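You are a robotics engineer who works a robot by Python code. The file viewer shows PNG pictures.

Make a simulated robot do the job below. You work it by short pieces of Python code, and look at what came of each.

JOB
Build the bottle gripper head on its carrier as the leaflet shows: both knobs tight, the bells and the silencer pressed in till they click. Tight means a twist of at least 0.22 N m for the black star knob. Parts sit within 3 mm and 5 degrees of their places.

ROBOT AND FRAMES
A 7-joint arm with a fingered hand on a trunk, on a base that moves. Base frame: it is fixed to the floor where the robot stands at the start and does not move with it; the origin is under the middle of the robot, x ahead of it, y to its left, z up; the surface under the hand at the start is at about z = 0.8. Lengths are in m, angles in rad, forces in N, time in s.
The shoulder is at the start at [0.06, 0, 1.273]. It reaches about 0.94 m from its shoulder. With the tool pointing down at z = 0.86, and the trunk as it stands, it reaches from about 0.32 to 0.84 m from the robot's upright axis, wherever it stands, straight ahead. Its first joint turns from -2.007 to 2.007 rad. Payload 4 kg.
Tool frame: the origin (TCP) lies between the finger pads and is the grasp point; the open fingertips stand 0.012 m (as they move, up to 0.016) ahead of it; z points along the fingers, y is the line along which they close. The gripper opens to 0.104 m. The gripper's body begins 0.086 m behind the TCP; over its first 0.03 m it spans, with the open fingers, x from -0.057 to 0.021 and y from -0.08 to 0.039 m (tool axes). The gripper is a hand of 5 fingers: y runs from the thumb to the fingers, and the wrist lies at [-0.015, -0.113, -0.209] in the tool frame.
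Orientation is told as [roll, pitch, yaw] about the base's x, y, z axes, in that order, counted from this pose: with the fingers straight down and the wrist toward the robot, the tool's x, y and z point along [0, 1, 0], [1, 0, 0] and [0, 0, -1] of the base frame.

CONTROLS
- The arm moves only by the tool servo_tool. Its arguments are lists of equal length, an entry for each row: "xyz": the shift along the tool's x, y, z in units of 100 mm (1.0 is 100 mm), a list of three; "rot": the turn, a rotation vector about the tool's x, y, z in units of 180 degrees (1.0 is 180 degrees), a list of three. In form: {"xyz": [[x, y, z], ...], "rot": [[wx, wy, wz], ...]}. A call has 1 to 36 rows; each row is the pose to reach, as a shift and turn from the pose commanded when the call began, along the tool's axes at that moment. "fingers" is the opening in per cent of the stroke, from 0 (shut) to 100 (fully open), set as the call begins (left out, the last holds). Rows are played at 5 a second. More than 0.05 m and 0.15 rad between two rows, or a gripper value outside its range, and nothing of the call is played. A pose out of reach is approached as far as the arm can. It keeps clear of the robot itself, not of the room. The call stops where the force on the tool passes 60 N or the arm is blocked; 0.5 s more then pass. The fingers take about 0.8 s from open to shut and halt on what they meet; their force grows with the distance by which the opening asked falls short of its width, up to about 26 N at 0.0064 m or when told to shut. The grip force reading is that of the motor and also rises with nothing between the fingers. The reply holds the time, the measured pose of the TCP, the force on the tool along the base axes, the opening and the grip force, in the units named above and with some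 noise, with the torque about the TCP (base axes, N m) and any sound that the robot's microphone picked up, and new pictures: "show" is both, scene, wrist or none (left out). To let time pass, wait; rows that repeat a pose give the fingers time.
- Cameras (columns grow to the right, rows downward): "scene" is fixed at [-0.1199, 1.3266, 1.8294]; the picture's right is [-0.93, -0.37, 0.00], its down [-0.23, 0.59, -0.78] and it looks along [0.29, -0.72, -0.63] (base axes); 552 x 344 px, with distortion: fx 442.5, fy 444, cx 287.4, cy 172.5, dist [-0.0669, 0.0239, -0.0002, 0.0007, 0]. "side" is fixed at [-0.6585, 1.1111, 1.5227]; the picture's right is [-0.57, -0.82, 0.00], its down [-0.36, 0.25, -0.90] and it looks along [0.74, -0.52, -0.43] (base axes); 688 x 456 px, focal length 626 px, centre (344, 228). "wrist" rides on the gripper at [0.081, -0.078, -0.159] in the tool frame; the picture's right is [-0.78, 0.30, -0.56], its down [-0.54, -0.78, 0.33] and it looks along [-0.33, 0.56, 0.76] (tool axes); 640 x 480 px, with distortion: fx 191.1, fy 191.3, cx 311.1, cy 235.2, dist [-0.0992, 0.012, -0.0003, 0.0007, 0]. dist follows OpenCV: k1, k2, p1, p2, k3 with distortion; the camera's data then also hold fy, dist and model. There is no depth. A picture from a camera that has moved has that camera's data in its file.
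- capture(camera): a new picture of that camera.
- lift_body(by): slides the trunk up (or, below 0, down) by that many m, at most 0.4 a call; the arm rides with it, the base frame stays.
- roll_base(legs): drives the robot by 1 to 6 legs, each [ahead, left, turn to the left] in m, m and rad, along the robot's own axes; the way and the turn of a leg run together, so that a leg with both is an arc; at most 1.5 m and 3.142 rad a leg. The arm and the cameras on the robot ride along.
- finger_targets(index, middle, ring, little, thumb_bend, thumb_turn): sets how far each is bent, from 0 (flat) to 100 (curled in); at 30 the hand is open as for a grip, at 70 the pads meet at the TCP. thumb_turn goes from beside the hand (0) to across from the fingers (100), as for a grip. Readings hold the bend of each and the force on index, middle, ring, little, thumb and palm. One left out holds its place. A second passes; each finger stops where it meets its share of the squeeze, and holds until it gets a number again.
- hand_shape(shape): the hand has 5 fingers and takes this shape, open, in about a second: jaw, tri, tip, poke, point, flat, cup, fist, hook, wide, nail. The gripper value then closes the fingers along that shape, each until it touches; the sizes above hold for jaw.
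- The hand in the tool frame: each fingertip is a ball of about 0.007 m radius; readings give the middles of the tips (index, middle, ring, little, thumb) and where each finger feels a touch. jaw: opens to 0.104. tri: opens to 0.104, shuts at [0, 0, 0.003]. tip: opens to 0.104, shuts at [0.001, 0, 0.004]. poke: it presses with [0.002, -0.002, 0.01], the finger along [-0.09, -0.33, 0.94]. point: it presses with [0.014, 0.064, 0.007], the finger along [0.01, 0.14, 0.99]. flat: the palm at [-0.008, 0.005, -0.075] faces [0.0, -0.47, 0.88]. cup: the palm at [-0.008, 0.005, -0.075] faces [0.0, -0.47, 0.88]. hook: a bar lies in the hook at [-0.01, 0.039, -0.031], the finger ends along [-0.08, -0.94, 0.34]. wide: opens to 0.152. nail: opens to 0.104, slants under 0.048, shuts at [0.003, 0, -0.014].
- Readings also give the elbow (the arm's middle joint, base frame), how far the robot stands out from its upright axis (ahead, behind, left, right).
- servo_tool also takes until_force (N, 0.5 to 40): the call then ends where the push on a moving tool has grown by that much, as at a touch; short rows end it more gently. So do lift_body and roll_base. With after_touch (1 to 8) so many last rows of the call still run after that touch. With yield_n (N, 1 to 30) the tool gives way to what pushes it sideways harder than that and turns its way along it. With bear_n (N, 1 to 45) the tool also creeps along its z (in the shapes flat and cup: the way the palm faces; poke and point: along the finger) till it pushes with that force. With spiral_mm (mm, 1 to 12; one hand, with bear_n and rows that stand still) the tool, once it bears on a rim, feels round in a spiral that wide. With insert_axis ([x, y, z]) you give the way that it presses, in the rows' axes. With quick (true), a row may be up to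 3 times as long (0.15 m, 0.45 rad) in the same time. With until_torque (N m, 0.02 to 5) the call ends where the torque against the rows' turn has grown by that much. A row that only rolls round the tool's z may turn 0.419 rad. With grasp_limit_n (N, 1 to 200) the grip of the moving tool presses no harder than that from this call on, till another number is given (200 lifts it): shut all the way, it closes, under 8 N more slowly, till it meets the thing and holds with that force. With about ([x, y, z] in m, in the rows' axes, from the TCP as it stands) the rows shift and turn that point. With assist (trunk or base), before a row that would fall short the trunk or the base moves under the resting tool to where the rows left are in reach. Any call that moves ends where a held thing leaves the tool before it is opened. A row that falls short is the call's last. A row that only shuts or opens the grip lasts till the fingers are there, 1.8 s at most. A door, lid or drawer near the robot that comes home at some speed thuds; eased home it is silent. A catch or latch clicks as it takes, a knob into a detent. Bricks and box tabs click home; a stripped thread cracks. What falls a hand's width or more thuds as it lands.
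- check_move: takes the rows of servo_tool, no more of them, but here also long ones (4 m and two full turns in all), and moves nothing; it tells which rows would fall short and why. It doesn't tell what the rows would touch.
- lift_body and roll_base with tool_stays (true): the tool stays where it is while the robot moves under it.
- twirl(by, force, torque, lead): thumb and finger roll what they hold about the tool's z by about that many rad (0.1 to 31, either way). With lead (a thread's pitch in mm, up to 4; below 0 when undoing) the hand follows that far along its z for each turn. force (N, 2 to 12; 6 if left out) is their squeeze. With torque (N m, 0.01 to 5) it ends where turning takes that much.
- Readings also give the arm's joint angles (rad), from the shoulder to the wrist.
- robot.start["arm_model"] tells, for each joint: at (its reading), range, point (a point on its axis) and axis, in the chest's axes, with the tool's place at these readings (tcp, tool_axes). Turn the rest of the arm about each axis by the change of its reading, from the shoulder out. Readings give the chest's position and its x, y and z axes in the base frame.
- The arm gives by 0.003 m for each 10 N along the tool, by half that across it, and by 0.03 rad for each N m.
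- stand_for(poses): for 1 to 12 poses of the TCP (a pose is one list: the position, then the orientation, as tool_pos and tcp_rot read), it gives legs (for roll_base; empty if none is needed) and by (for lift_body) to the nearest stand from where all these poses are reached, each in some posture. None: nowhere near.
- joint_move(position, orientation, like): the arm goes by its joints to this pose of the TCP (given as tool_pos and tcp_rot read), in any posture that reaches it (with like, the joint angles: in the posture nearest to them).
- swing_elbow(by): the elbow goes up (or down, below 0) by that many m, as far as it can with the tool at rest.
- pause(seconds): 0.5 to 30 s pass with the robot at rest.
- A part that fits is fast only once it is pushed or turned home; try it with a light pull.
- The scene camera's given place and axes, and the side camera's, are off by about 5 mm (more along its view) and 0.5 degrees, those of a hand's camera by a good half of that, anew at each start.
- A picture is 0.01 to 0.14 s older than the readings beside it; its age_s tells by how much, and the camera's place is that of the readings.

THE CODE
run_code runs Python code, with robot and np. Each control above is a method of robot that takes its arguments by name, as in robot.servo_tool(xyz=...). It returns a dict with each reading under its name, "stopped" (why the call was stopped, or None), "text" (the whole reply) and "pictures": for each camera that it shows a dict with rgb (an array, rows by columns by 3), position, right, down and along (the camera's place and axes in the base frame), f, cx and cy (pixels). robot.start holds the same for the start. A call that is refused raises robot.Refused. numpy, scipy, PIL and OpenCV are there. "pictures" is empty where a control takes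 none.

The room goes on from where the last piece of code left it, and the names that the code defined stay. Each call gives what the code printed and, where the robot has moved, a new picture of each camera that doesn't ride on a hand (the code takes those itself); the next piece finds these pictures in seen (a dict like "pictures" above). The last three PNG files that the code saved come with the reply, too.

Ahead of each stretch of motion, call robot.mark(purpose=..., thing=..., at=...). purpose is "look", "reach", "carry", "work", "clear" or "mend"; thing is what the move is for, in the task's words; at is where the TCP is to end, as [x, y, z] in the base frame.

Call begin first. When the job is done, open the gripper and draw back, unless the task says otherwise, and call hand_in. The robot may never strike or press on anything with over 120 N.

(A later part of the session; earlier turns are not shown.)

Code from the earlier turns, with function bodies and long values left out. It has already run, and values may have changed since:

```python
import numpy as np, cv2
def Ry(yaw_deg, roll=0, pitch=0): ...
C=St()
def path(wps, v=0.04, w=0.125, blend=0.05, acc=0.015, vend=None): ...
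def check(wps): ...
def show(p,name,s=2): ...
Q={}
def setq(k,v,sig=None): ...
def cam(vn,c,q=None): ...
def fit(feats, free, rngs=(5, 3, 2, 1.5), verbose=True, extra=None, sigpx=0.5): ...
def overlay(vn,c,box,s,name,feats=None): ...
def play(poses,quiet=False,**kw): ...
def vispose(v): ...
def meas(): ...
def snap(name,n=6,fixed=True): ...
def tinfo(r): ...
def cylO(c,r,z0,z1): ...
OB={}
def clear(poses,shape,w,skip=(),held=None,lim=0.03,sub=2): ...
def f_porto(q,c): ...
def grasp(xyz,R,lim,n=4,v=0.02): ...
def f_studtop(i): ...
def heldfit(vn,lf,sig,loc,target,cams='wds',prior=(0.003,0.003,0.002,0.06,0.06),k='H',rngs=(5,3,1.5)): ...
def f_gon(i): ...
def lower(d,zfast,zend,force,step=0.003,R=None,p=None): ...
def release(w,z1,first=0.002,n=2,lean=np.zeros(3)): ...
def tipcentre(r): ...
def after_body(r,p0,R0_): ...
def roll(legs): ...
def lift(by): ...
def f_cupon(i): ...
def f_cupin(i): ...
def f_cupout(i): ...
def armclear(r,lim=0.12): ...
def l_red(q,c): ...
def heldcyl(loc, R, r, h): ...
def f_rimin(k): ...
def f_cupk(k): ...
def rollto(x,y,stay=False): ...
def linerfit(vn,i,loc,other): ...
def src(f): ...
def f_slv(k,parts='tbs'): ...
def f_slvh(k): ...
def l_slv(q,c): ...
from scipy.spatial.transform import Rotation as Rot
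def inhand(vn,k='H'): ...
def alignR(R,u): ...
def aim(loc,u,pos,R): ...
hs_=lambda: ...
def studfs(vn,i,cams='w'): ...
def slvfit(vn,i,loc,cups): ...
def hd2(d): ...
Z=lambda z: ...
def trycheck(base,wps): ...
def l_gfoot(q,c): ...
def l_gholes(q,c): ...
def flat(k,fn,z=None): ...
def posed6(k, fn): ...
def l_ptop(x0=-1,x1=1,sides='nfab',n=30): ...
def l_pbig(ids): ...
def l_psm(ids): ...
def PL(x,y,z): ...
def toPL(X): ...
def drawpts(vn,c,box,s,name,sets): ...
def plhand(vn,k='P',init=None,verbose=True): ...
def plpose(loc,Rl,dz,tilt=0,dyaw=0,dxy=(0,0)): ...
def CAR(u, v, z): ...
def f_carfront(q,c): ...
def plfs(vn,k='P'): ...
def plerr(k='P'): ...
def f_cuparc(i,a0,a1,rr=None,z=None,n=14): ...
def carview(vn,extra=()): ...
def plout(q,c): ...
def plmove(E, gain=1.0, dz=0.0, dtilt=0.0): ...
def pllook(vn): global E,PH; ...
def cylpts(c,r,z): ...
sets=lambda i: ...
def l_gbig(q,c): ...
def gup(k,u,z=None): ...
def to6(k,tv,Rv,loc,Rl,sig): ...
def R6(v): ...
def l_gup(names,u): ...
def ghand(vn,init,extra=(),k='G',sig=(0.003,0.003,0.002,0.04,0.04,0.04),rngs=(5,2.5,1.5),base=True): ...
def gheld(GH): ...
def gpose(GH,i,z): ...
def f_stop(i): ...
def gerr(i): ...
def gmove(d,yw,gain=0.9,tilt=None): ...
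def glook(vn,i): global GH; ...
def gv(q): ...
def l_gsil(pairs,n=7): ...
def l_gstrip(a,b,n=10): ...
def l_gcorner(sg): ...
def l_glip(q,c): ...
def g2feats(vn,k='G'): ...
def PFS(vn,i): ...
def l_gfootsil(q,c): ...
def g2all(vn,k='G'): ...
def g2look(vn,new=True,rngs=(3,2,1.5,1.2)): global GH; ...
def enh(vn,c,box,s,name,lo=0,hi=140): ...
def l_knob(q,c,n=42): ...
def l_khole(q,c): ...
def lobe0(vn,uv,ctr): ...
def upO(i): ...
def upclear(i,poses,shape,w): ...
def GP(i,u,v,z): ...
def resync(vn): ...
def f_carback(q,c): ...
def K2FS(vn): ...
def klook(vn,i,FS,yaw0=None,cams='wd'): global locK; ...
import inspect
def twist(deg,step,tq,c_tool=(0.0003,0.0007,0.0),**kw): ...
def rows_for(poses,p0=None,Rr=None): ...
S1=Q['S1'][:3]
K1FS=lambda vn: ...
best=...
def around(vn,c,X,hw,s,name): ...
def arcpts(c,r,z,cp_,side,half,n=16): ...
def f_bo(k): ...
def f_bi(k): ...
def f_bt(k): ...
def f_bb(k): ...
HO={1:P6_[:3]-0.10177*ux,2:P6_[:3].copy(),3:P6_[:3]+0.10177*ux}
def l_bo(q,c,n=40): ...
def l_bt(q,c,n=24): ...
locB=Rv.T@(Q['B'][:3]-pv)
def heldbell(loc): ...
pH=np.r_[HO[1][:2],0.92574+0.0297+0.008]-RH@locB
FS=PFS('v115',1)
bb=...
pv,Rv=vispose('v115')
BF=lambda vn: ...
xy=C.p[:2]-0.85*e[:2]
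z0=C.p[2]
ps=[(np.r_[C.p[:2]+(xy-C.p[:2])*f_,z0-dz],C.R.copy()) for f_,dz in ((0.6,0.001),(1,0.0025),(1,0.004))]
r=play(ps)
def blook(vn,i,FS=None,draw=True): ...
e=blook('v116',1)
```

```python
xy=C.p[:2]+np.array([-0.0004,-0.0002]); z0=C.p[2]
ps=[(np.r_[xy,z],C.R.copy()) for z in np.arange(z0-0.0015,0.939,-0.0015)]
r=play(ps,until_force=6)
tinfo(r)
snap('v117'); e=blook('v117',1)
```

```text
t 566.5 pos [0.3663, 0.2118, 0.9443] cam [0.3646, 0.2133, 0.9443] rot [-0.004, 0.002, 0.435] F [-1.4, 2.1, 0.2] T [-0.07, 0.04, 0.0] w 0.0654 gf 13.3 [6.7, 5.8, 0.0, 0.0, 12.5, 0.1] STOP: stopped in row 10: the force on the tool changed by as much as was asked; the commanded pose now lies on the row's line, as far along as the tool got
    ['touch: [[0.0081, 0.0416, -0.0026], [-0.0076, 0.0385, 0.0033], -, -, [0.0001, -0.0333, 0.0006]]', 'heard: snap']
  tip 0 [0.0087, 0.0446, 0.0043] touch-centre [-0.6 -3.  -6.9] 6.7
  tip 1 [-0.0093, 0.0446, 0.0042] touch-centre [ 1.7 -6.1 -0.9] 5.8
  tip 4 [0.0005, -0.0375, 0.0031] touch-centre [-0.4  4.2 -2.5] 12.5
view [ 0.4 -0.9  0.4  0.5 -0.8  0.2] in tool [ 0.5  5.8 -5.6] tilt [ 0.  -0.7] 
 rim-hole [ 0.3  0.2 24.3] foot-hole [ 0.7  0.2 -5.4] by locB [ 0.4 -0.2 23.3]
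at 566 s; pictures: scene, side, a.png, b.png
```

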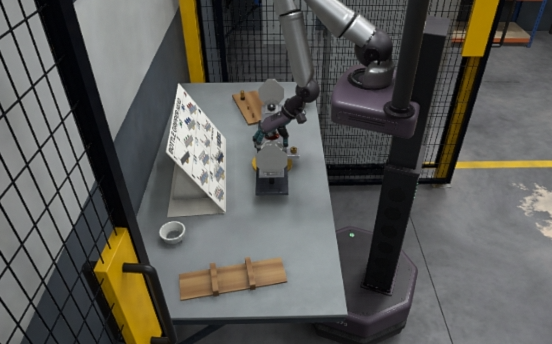

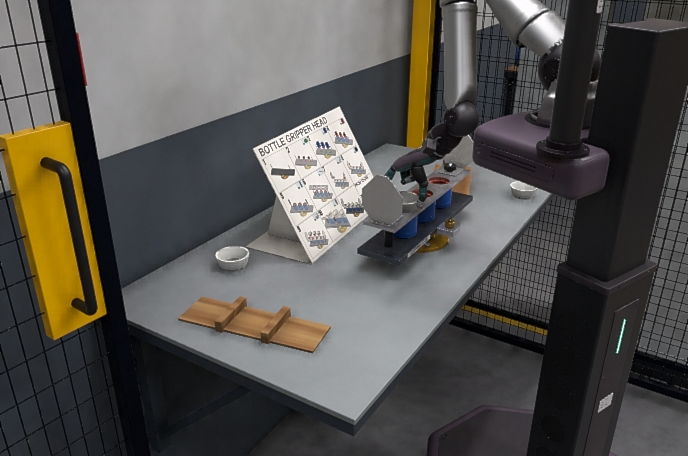

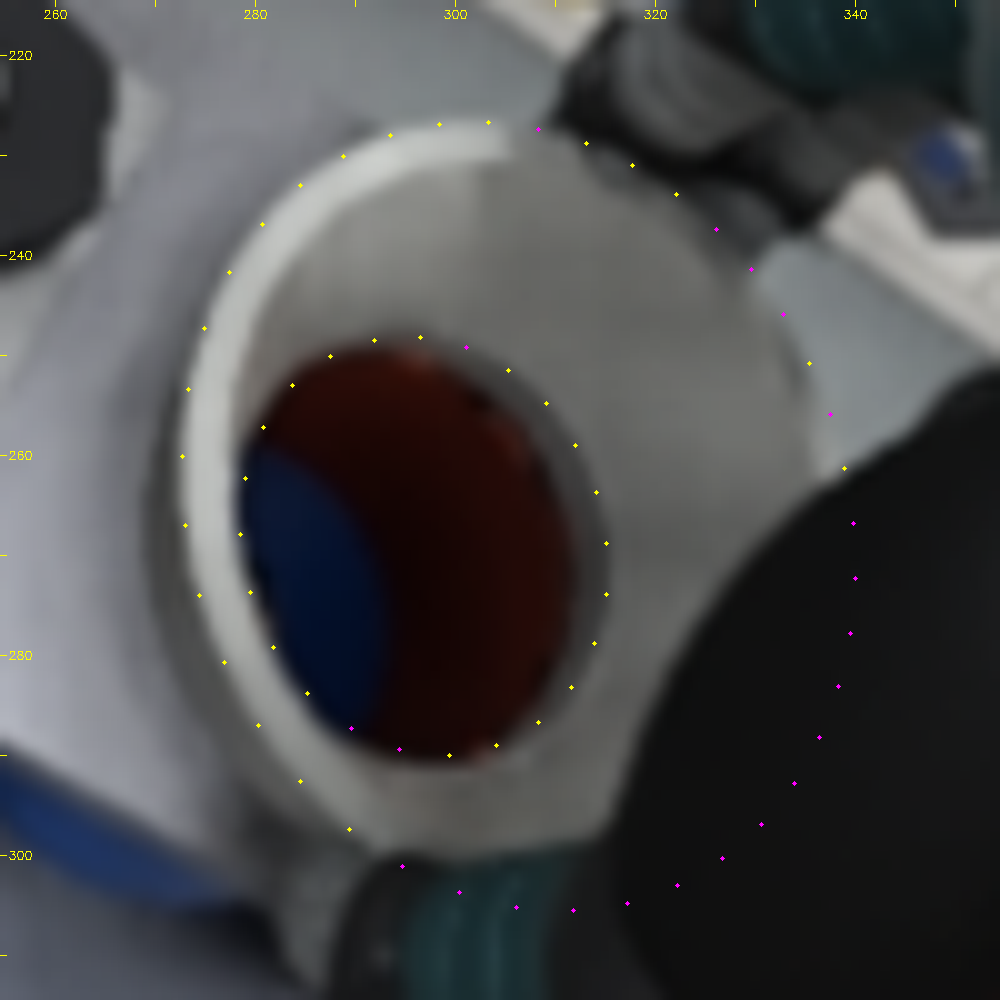

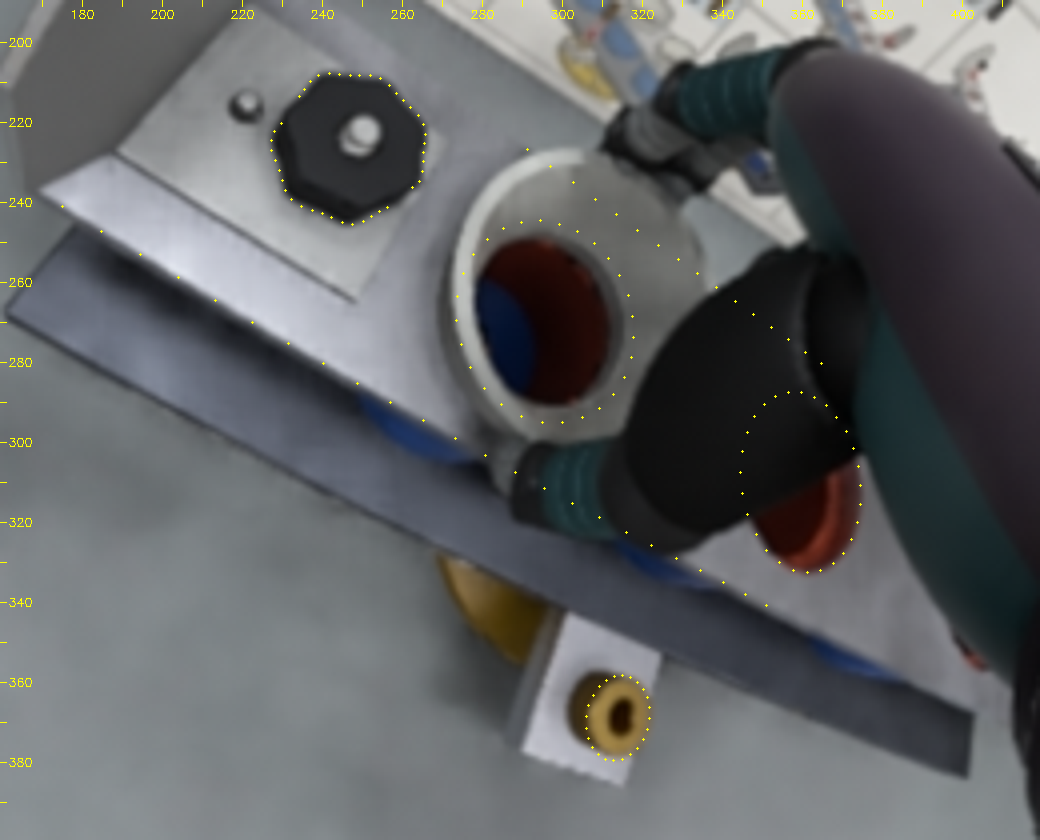

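```python
robot.mark(purpose='work',thing='white bell (first), light pull',at=[float(C.p[0]),float(C.p[1]),0.946])
z0=C.p[2]
ps=[(np.r_[C.p[:2],z0+0.001*k],C.R.copy()) for k in range(1,6)]
r=play(ps,until_force=3)
print(C.p[2]-z0)
snap('v118'); e=blook('v118',1,draw=False)
```

```text
t 567.6 pos [0.366, 0.2115, 0.9446] cam [0.3643, 0.213, 0.9446] rot [-0.004, 0.0, 0.435] F [1.0, 3.0, -2.0] T [-0.05, 0.02, -0.03] w 0.0664 gf 14.2 [7.7, 6.7, 0.1, 0.0, 12.6, 0.1] STOP: stopped in row 3: the force on the tool changed by as much as was asked; the commanded pose now lies on the row's line, as far along as the tool got
    ['touch: [[0.0082, 0.0419, -0.0039], [-0.0084, 0.0398, 0.0023], -, -, [0.0003, -0.0333, -0.0001]]']
0.00029999999999996696
view [ 0.3 -0.8  0.3  1.1 -0.4  0.2] in tool [ 0.5  6.3 -5.1] tilt [-0.1 -0.9] 
 rim-hole [ 0.4  0.1 24.1] foot-hole [ 0.8  0.1 -5.6] by locB [ 0.1 -0.4 23.6]
at 568 s; pictures: scene, side
```

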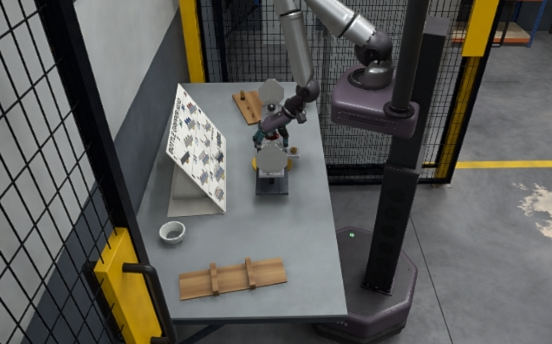

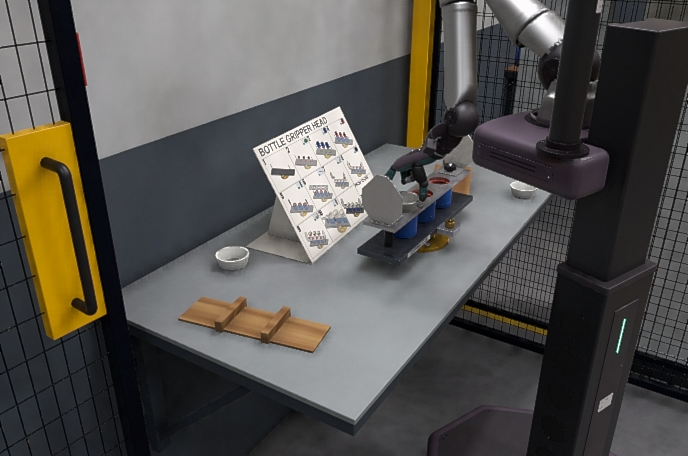

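```python
OB['whiteB']=cylO(HO[1][:2],0.039,0.926,0.950)
resync('v118')
wA=np.r_[Q['whiteA'][:2],0.0]
RA=Ry(14)
po=C.p+C.R@np.array([0,0.004,0])
robot.mark(purpose='clear',thing='white bell (first)',at=[float(po[0]),float(po[1]),1.03])
ps1=[(po,C.R.copy())]*2
p_save=(C.p.copy(),C.R.copy()); C.p=po
ps1+=path([(np.r_[po[:2],1.03],C.R)],v=0.04,vend=0.03)
C.p=np.r_[po[:2],1.03]
gA=wA-RA@np.array([0,0.003,0])
wps=[(np.array([0.385,0.26,1.10]),Ry(24)),(np.array([0.425,0.40,1.115]),Ry(20)),(np.array([0.49,0.545,1.05]),RA),(gA+[0,0,0.93],RA),(gA+[0,0,0.858],RA)]
ps2=path(wps,v=0.04,w=0.12)
C.p,C.R=p_save
print(len(ps1),len(ps2),check(ps1+ps2).split('\n')[0],clear(ps1+ps2,'tri',0.104,lim=0.05))
```

```text
6 18 every row is in reach [('whiteB', 11, 'index', 0), ('plate', 15, 'index', 0), ('whiteA', 22, 'index', 23), ('leaflet', 26, 'palm', 18.5), ('cup1', 27, 'index', 0), ('gd1', 44, 'index', 0), ('table', 46, 'index', 23)]
at 568 s; pictures: scene, side
```

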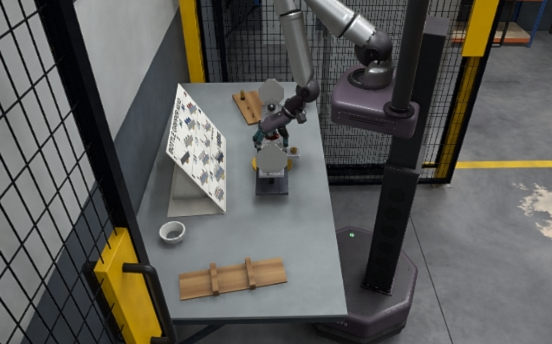

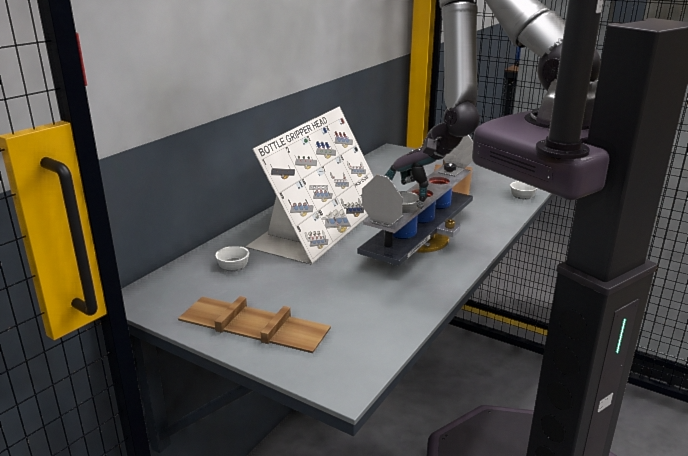

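```python
ps1[0]=(C.p.copy(),C.R.copy())
r=play(ps1,fingers=100)
robot.mark(purpose='reach',thing='white bell (second)',at=[float(gA[0]),float(gA[1]),0.823])
wps=[(np.array([0.385,0.26,1.10]),Ry(24)),(np.array([0.42,0.41,1.115]),Ry(20)),(np.array([0.475,0.565,1.05]),RA),(gA+[-0.012,0.008,0.94],RA),(gA+[0,0,0.89],RA),(gA+[0,0,0.856],RA)]
ps2=path(wps,v=0.04,w=0.12,blend=0.04)
print(len(ps2),clear(ps2,'tri',0.104,lim=0.05))
r=play(ps2)
snap('v119')
def bellfit(vn,xy):
    setq('B',np.r_[xy,0.8297,0,0,0],(0.005,0.005,0.0003,1e-3,1e-3,1e-5))
    fit([(vn,'w',posed6('B',l_bo),'l'),(vn,'w',posed6('B',l_bt),'l')],['B'],rngs=(4,2,1.2))
    overlay(vn,'w',(245,222,345,322),9,'a.png')
    pv,Rv=vispose(vn); print(pv,meas()[0],C.p,np.round(Rv.T@(Q['B'][:3]-pv)*1000,1))
    return Rv.T@(Q['B'][:3]-pv)
bellfit('v119',Q['whiteA'][:2])
```

```text
t 570.2 pos [0.3678, 0.214, 1.029] cam [0.3673, 0.2127, 1.0288] rot [-0.002, 0.0, 0.435] F [0.5, 0.2, 0.9] T [0.01, -0.02, 0.05] w 0.1038 gf 0.2 [0.0, 0.1, 0.1, 0.0, 0.1, 0.0]  
18 [('whiteA', 21, 'index', 17), ('leaflet', 42, 'palm', 15), ('table', 44, 'index', 17)]
t 574.3 pos [0.5487, 0.5756, 0.855] cam [0.5502, 0.5754, 0.8544] rot [-0.002, -0.002, 0.249] F [-0.5, -0.5, 0.1] T [0.0, 0.0, 0.03] w 0.1038 gf 0.0 [0.0, 0.1, 0.1, 0.1, 0.0, 0.0]  
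n 50 med|e| 0.339
  B [ 5.534e-01  5.767e-01  8.301e-01 -1.000e-04 -2.000e-04 -0.000e+00] +- [0.2 0.2 0.3 1.  1.  0. ]
[0.54914309 0.57552442 0.85481752] [0.5491457  0.57552646 0.85481943] [0.5502003  0.57724424 0.856     ] [ 0.2  4.3 24.7]
at 574 s; pictures: scene, side, a.png
```

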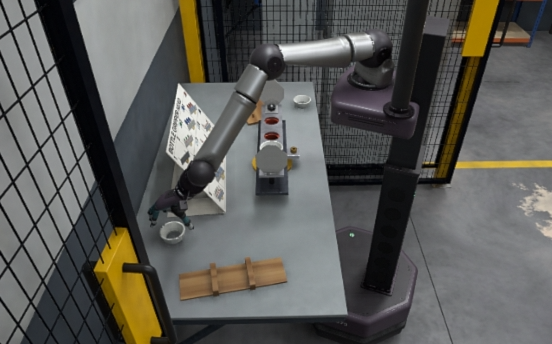

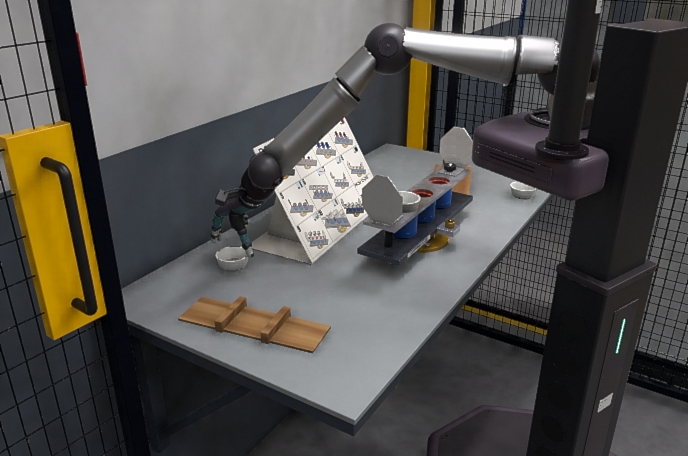

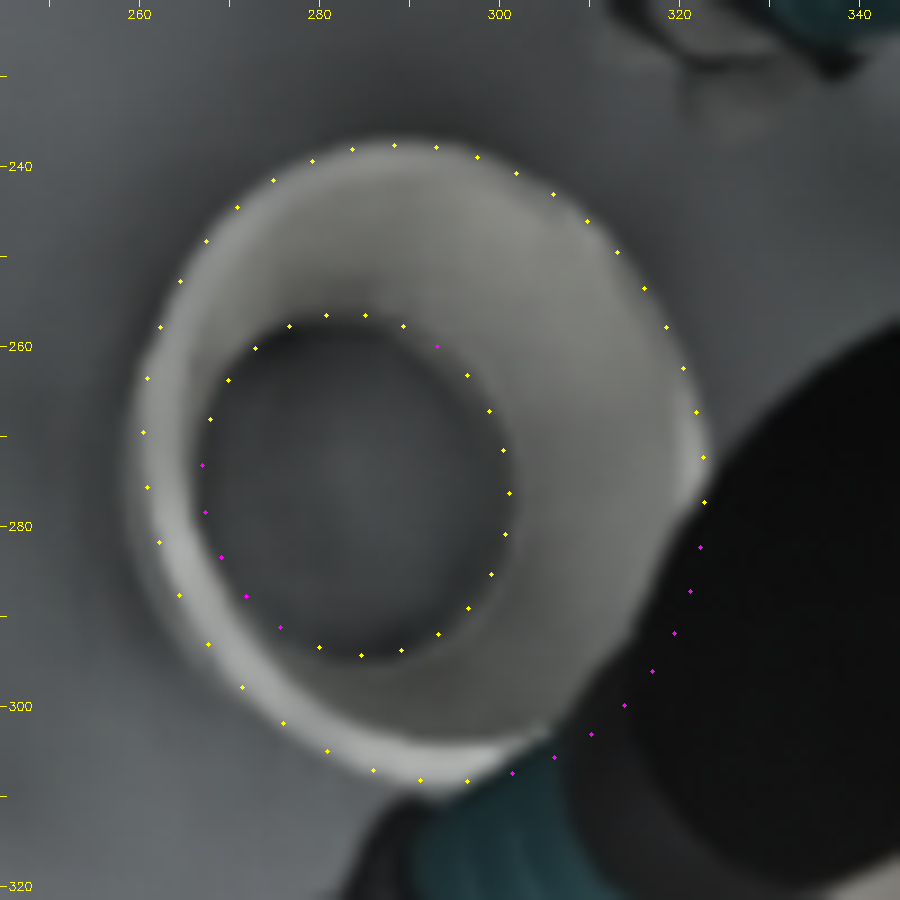

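```python
print(r['fingertips'])
xyA=Q['B'][:2].copy()
r=grasp(np.r_[xyA,0.8255]-RA@np.array([0,0.0015,0]),RA,14)
snap('v120')
locB=bellfit('v120',xyA)
```

```text
[[0.0092, 0.0589, 0.0025], [-0.0084, 0.0588, 0.0042], [-0.0255, -0.0071, -0.0559], [-0.0369, -0.0082, -0.0615], [0.0015, -0.0599, 0.0016]]
t 578.2 pos [0.5518, 0.5765, 0.8246] cam [0.5515, 0.5761, 0.8239] rot [0.0, -0.002, 0.248] F [-0.3, -1.0, -0.1] T [0.0, -0.02, -0.02] w 0.0644 gf 14.1 [6.9, 7.0, 0.0, 0.0, 13.8, 0.1]  
    ['mean force: [0.06, -0.03, -0.01]', 'touch: [[0.0078, 0.0379, 0.0002], [-0.0073, 0.0376, 0.0026], -, -, [-0.001, -0.0346, -0.0007]]']
  tip 0 [0.0089, 0.0411, 0.0038] touch-centre [-1.1 -3.2 -3.6] 6.9
  tip 1 [-0.0089, 0.0411, 0.0041] touch-centre [ 1.6 -3.5 -1.5] 7.0
  tip 4 [0.0006, -0.039, 0.0033] touch-centre [-1.6  4.4 -4. ] 13.8
n 36 med|e| 0.295
  B [ 5.563e-01  5.761e-01  8.299e-01 -1.000e-04 -2.000e-04  0.000e+00] +- [0.2 0.2 0.3 1.  1.  0. ]
[0.55169883 0.57637538 0.82437789] [0.55170192 0.57637815 0.82437871] [0.55295372 0.5780799  0.8255    ] [-1.4  4.4 -5.5]
at 578 s; pictures: scene, side, a.png
```

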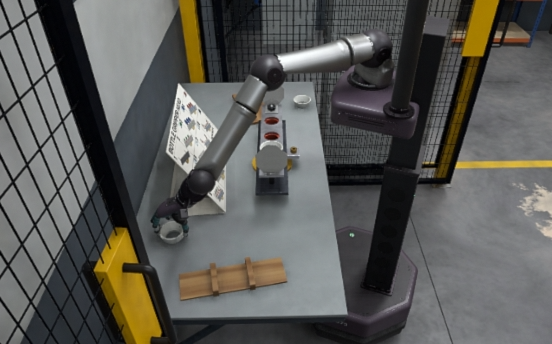

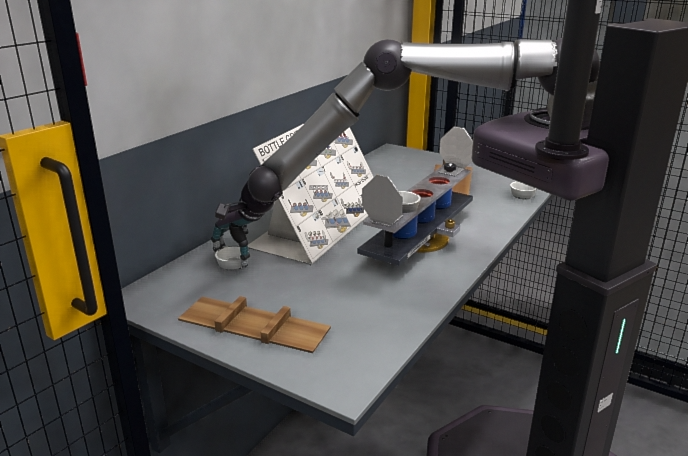

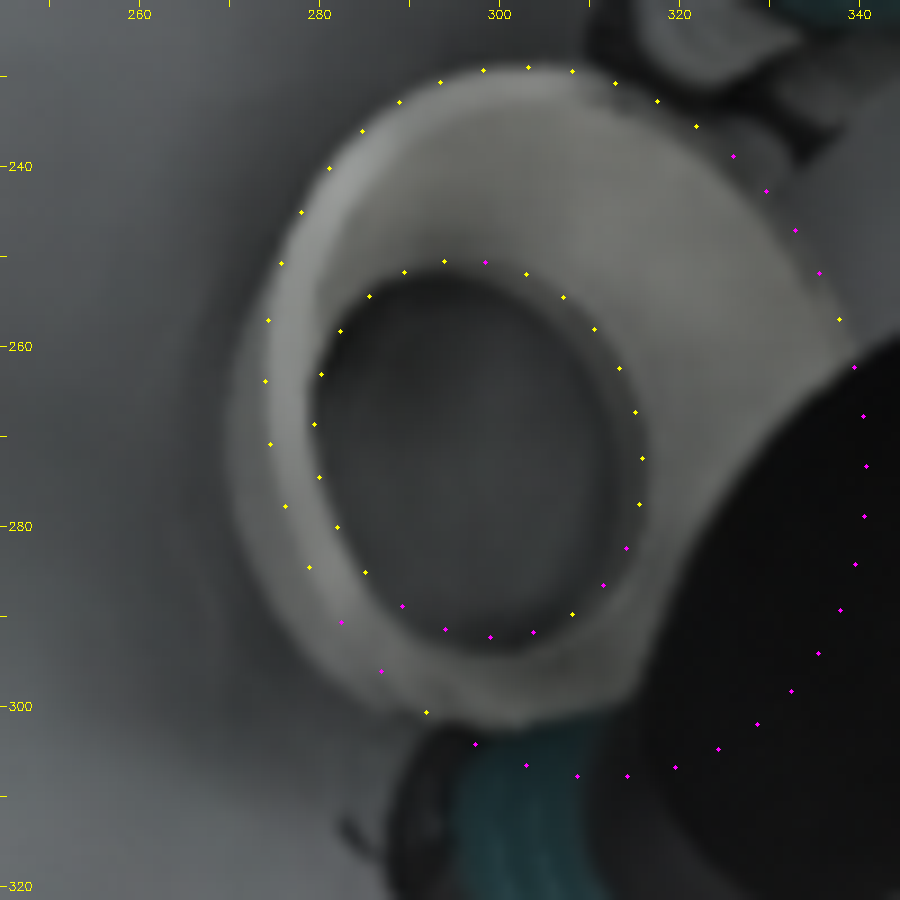

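```python
locB=np.array([-0.0006,0.0033,-0.0058]); hb_=heldbell(locB)
resync('v120')
RH=Ry(23)
pH=np.r_[HO[2][:2],0.92574+0.0297+0.007]-RH@locB
wps=[(np.r_[C.p[:2],0.875],C.R),(C.p*[1,1,0]+[-0.02,0.01,0.95],RA),(np.array([0.47,0.565,1.055]),RA),(np.array([0.43,0.41,1.12]),Ry(18)),(np.array([0.415,0.25,1.10]),Ry(22)),(pH+[0,0.015,0.075],RH),(pH+[0,0,0.025],RH),(pH,RH)]
ps=path(wps,v=0.04,w=0.12,blend=0.04)
print(len(ps),check(wps).split('\n')[0],clear(ps,'tri',0.07,held=hb_,lim=0.05,skip=('whiteA','table')))
```

```text
22 every row is in reach [('plate', 6, 'held', 21), ('cup2', 16, 'held', 21), ('whiteB', 25, 'held', 21), ('cup3', 40, 'held', 21), ('cup1', 41, 'held', 21), ('leaflet', 43, 'palm', 1)]
at 578 s; pictures: scene, side
```

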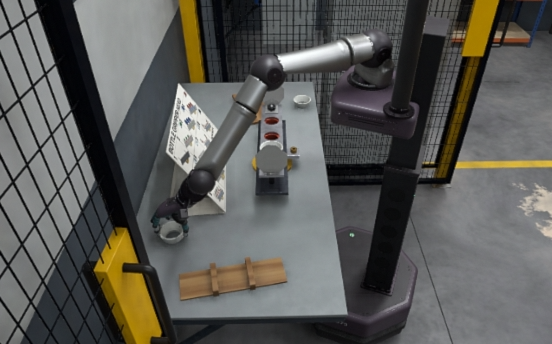

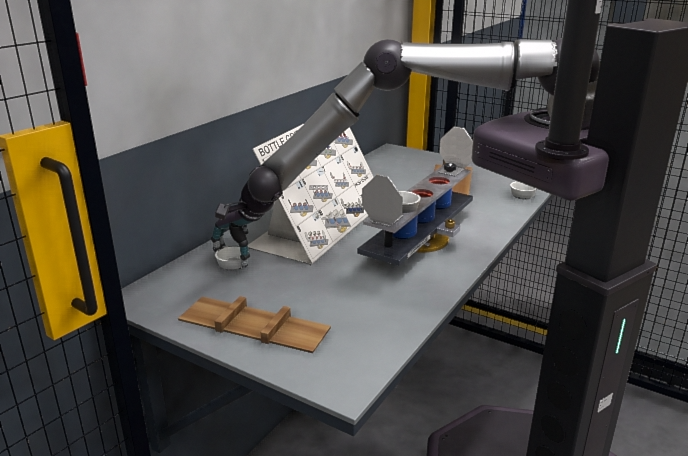

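```python
robot.mark(purpose='carry',thing='white bell (second)',at=[float(pH[0]),float(pH[1]),0.944])
r=play(ps); tinfo(r)
snap('v121')
def BFS(vn,i):
    ids=[j for j in (-1,0,1) if j>i-2]
    fs=[(vn,'w',posed6('P',l_ptop(-0.9,0.9,'n',40)),'la'),(vn,'w',f_porto,'y'),(vn,'w',posed6('K1',l_knob),'k')]
    if ids: fs.append((vn,'w',posed6('P',l_pbig(ids)),'la'))
    return fs
try:
    e=blook('v121',2,BFS('v121',2))
except Exception as ex:
    import traceback; traceback.print_exc()
    e=blook('v121',2)
show(cam('v121','w'),'w.png')
```

```text
t 583.8 pos [0.406, 0.1229, 0.9555] cam [0.4058, 0.1214, 0.9559] rot [-0.003, 0.0, 0.397] F [-0.5, -0.3, -0.3] T [-0.01, -0.01, 0.02] w 0.064 gf 13.6 [7.1, 6.9, 0.0, 0.0, 13.4, 0.0]  
    ['touch: [[0.0074, 0.0374, 0.001], [-0.0089, 0.0374, 0.0024], -, -, [0.0006, -0.0342, -0.0006]]']
  tip 0 [0.0089, 0.0411, 0.0038] touch-centre [-1.5 -3.7 -2.8] 7.1
  tip 1 [-0.0089, 0.0411, 0.0041] touch-centre [ 0.  -3.7 -1.7] 6.9
  tip 4 [0.0006, -0.039, 0.0033] touch-centre [ 0.   4.8 -3.9] 13.4
view [-0.4 -1.9 -0.4  1.9  0.2  1.4] in tool [-1.4  3.8 -7.1] tilt [-1.1 -0. ] 
 rim-hole [ 0.8  0.8 38. ] foot-hole [0.8 0.2 8.3] by locB [ 0.1  1.4 36.7]
at 584 s; pictures: scene, side, a.png, b.png, w.png
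```

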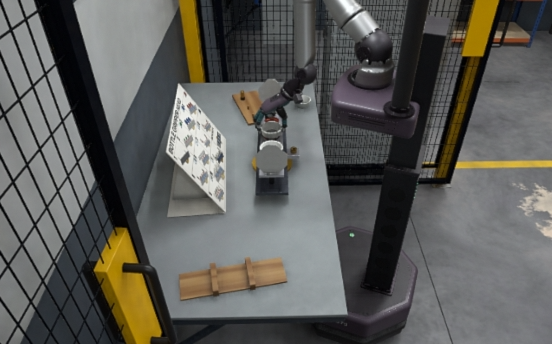

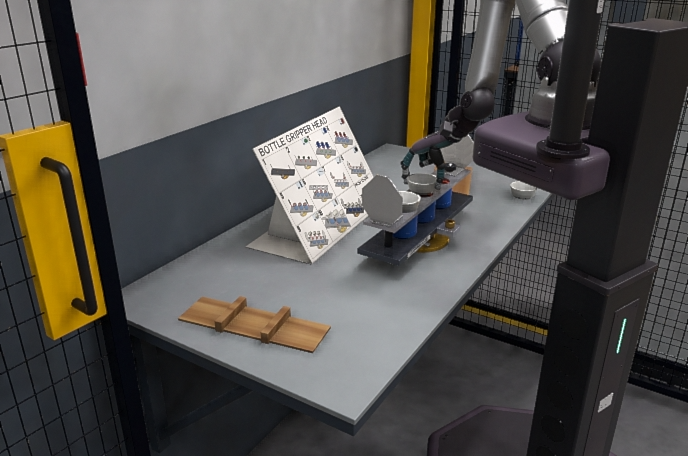

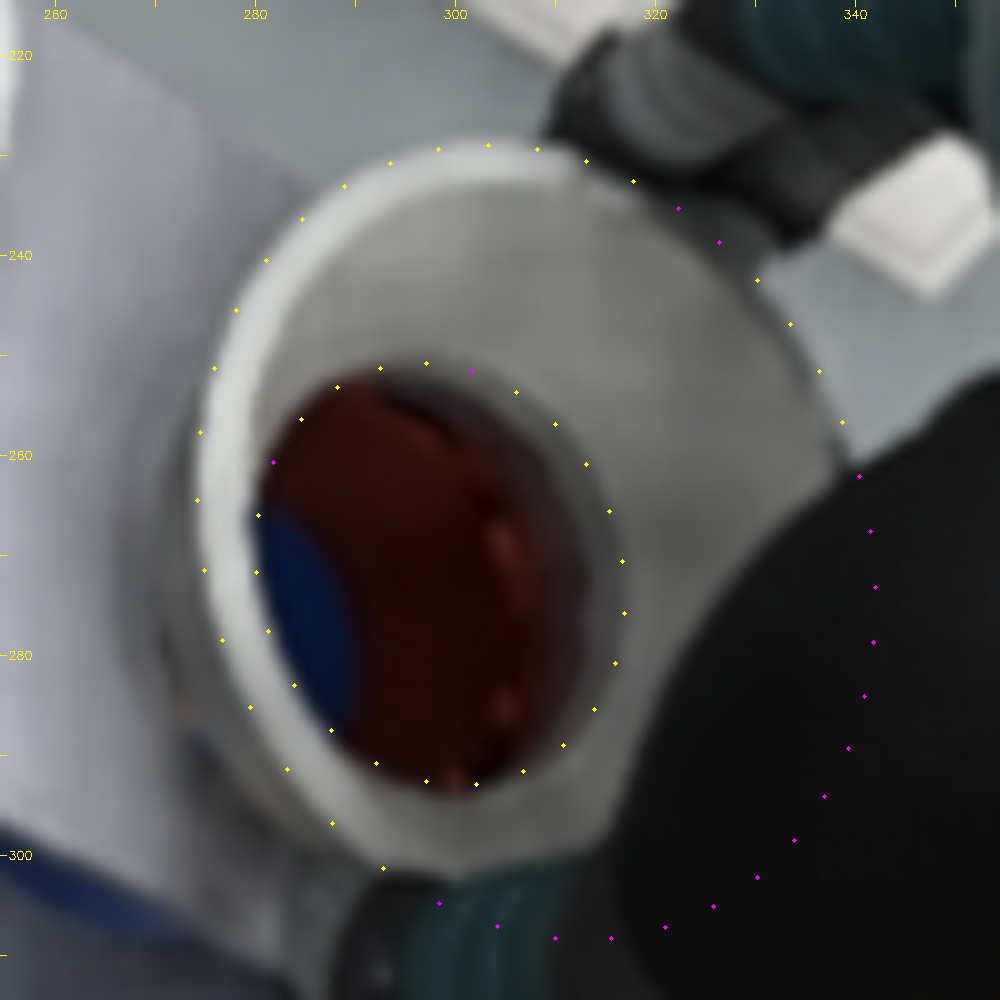

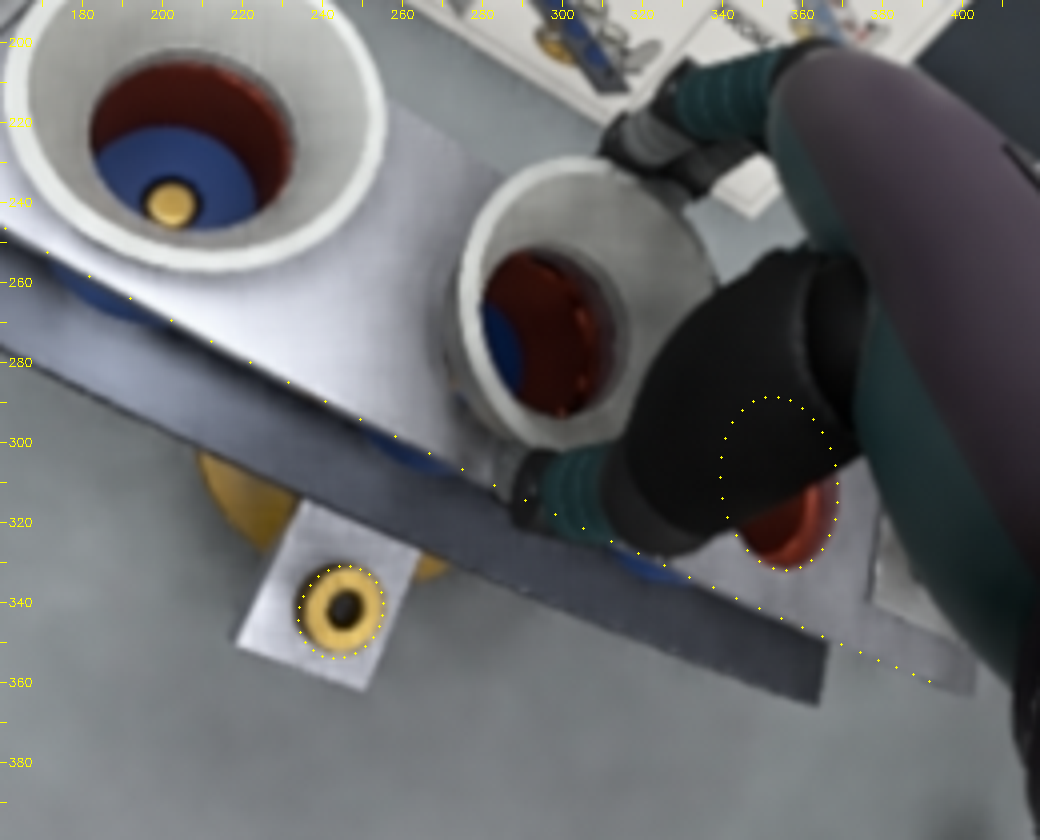

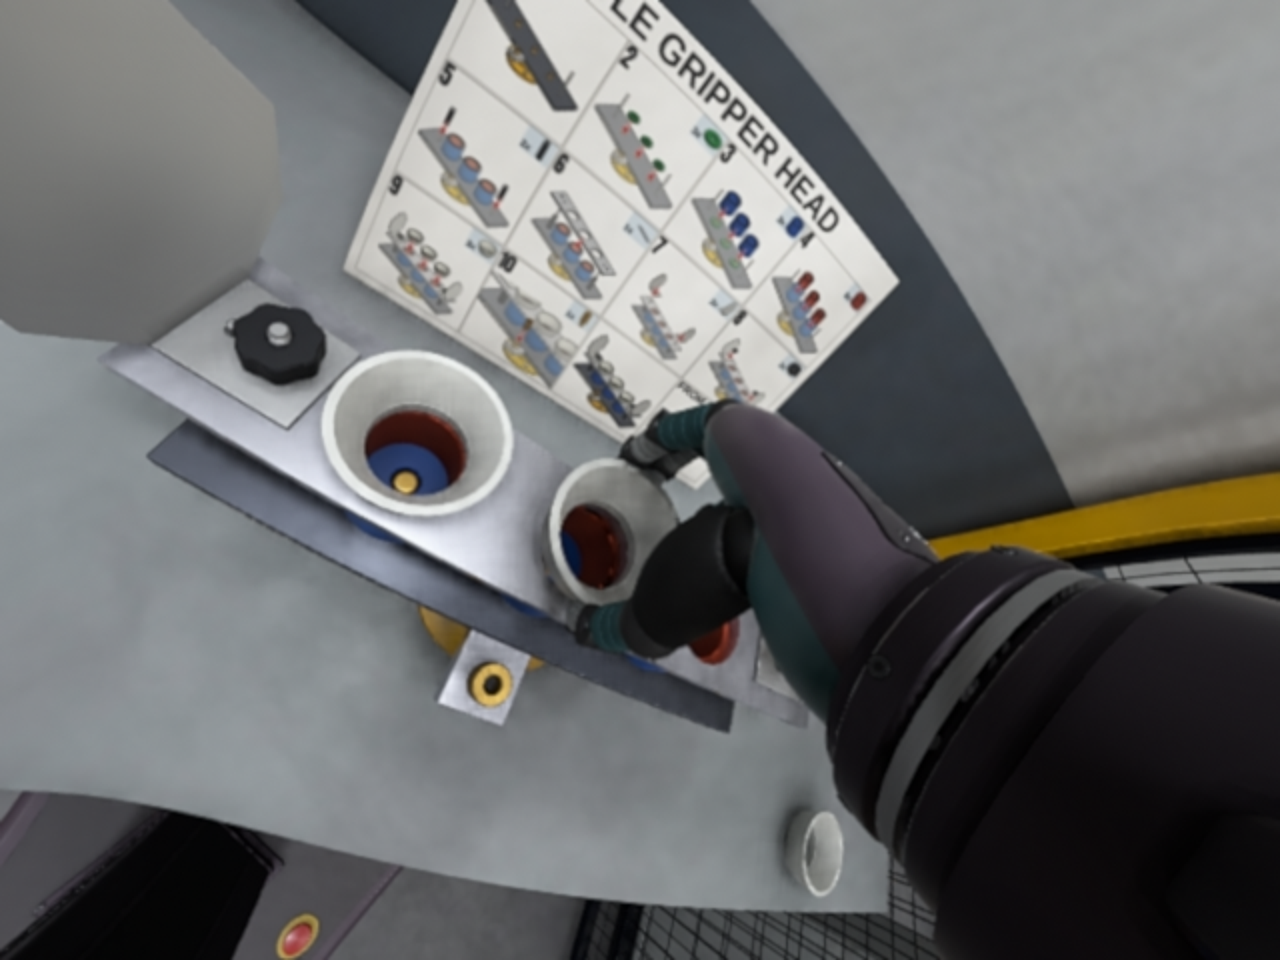

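```python
robot.mark(purpose='work',thing='white bell (second), press in',at=[float(C.p[0]),float(C.p[1]),0.943])
xy=C.p[:2]+np.array([0.0,-0.0002]); z0=C.p[2]
zs=[z0-0.002,z0-0.0045]+list(np.arange(z0-0.0065,0.936,-0.0015))
r=play([(np.r_[xy,z],C.R.copy()) for z in zs],until_force=7)
tinfo(r)
snap('v122'); e=blook('v122',2,BFS('v122',2))
```

```text
t 586.8 pos [0.4068, 0.1209, 0.9407] cam [0.4072, 0.1213, 0.9424] rot [-0.003, -0.005, 0.396] F [-1.1, -0.7, -0.6] T [0.0, -0.05, -0.02] w 0.064 gf 14.0 [6.6, 7.0, 0.0, 0.1, 14.4, 0.1] STOP: stopped in row 12: the force on the tool changed by as much as was asked; the commanded pose now lies on the row's line, as far along as the tool got
    ['touch: [[0.0083, 0.0373, 0.0012], [-0.008, 0.0358, 0.003], -, -, [0.0007, -0.0342, -0.0021]]', 'heard: snap']
  tip 0 [0.0089, 0.0411, 0.0038] touch-centre [-0.6 -3.8 -2.6] 6.6
  tip 1 [-0.0089, 0.0411, 0.0041] touch-centre [ 0.9 -5.3 -1.1] 7.0
  tip 4 [0.0006, -0.039, 0.0033] touch-centre [ 0.1  4.8 -5.4] 14.4
view [-0.8 -0.1 -0.2  2.2 -1.7  1.8] in tool [-1.6  3.6 -7.1] tilt [-0.6 -0.5] 
 rim-hole [ 0.9 -0.4 23.4] foot-hole [ 1.2 -0.8 -6.3] by locB [ 0.3  0.4 22.1]
at 587 s; pictures: scene, side, a.png, b.png
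```

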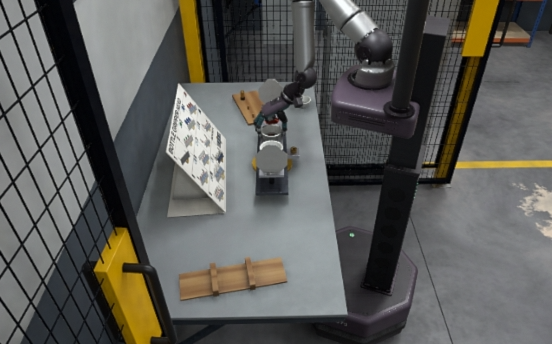

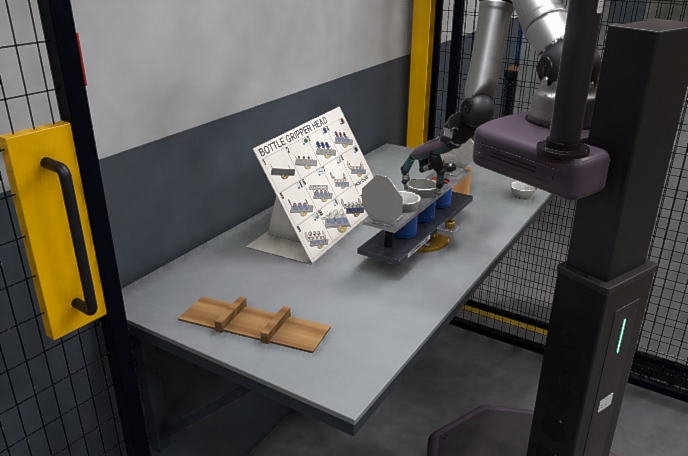

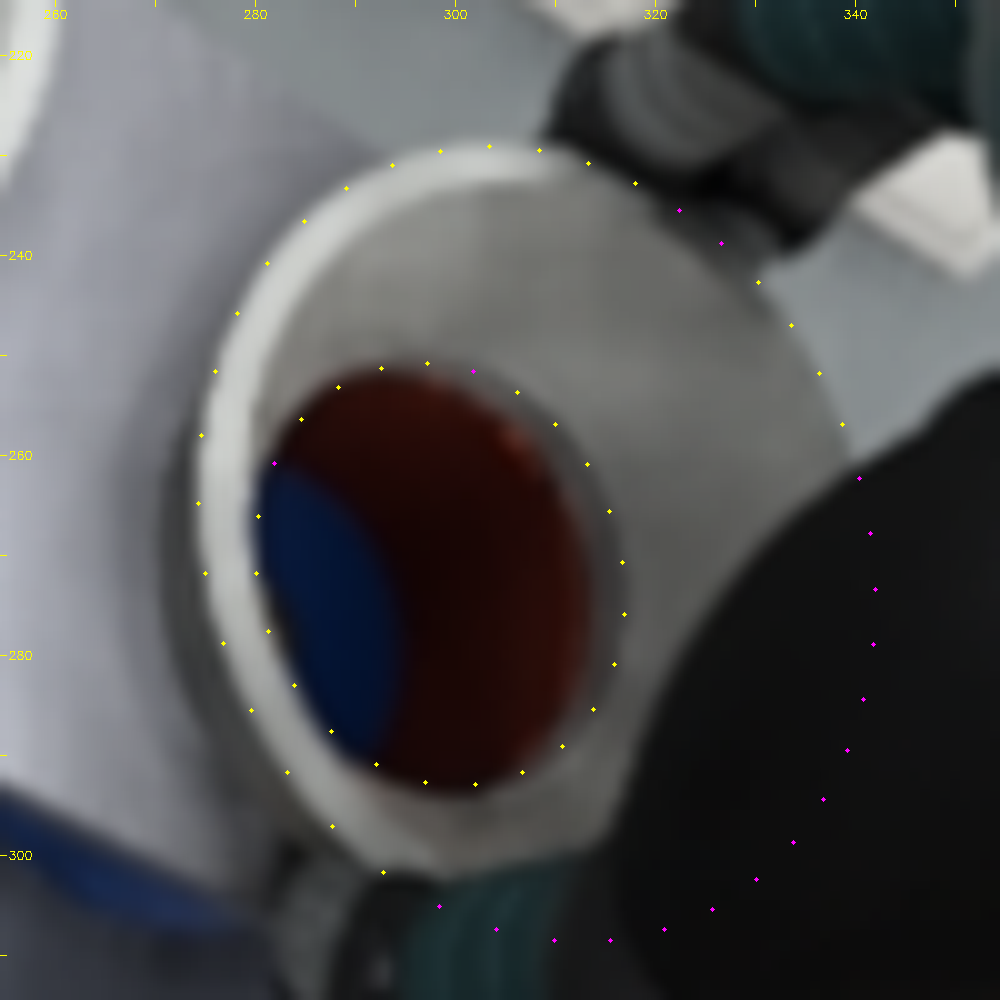

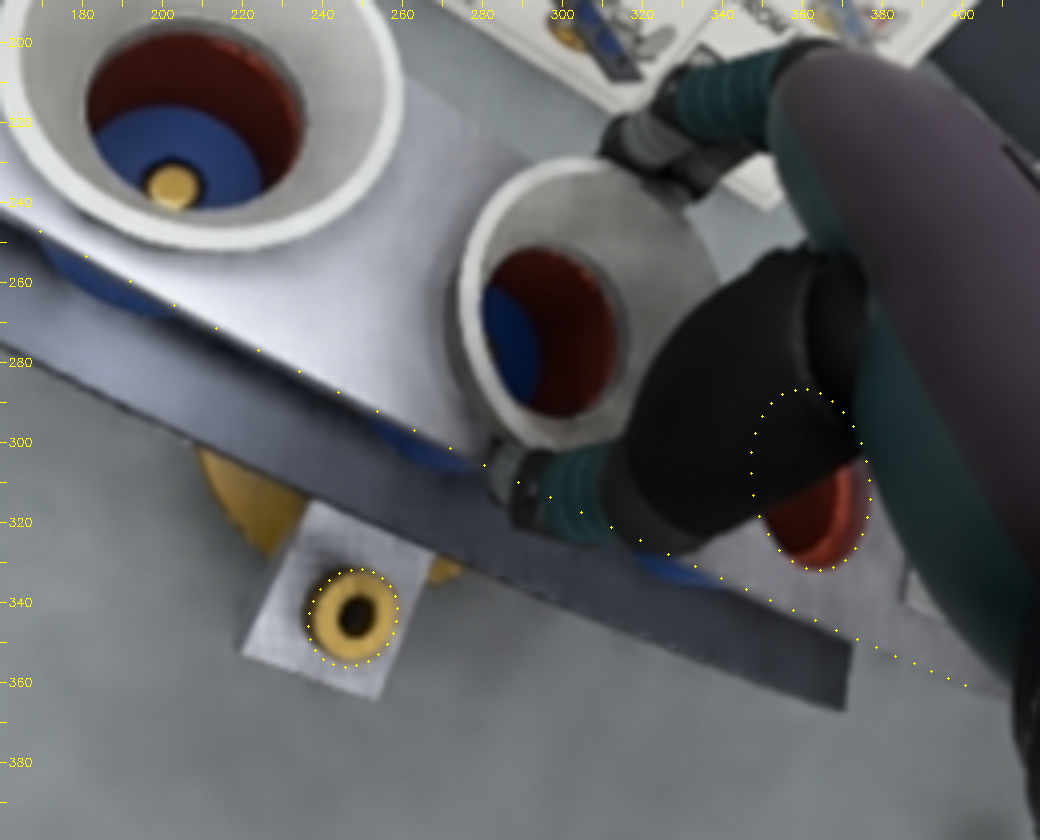

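```python
robot.mark(purpose='work',thing='white bell (second), light pull',at=[float(C.p[0]),float(C.p[1]),0.943])
z0=C.p[2]
r=play([(np.r_[C.p[:2],z0+0.001*k],C.R.copy()) for k in range(1,6)],until_force=3)
print(C.p[2]-z0)
snap('v123'); e=blook('v123',2,BFS('v123',2),draw=False)
OB['whiteA']=cylO(HO[2][:2],0.039,0.926,0.950)
resync('v123')
RR=Ry(15)
gR=np.r_[Q['whiteR'][:2],0]-RR@np.array([0,0.002,0])
po=C.p+C.R@np.array([0,0.002,0])
p_save=(C.p.copy(),C.R.copy()); ps1=[p_save,(po,C.R.copy())]; C.p=po
ps1+=path([(np.r_[po[:2],1.02],C.R)],v=0.04,vend=0.03)
C.p=np.r_[po[:2],1.02]
wpsR=[(np.array([0.435,0.06,1.095]),Ry(22)),(np.array([0.46,-0.15,1.105]),Ry(19)),(gR+[0,0.03,1.0],RR),(gR+[0,0,0.91],RR),(gR+[0,0,0.856],RR)]
ps2=path(wpsR,v=0.04,w=0.12,blend=0.04)
C.p,C.R=p_save
print(len(ps1),len(ps2),check(ps1+ps2+[(gR+[0,0,0.824],RR)]).split('\n')[0],clear(ps1+ps2,'tri',0.104,lim=0.06))
```

```text
t 588.0 pos [0.4066, 0.1209, 0.9409] cam [0.4069, 0.1212, 0.9426] rot [-0.003, -0.005, 0.396] F [0.4, -0.1, -2.6] T [0.04, -0.06, -0.06] w 0.0641 gf 13.9 [7.2, 7.3, 0.0, 0.0, 14.4, 0.0] STOP: stopped in row 4: the force on the tool changed by as much as was asked; the commanded pose now lies on the row's line, as far along as the tool got
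    ['touch: [[0.0079, 0.037, 0.0011], [-0.0084, 0.037, 0.0033], -, -, [-0.0002, -0.0341, -0.002]]']
0.00019999999999997797
view [-0.7 -0.1 -0.2  2.3 -1.8  1.6] in tool [-1.7  3.9 -6.8] tilt [-0.3 -0.7] 
 rim-hole [ 1.1 -0.4 23.3] foot-hole [ 1.4 -0.6 -6.4] by locB [ 0.1  0.3 22.3]
6 18 every row is in reach [('whiteA', 10, 'middle', 0), ('plate', 13, 'middle', 0), ('whiteR', 21, 'index', 23), ('cup2', 24, 'index', 0), ('table', 44, 'index', 23), ('up2', 52, 'middle', 12), ('gd2', 53, 'middle', 12)]
at 588 s; pictures: scene, side
```

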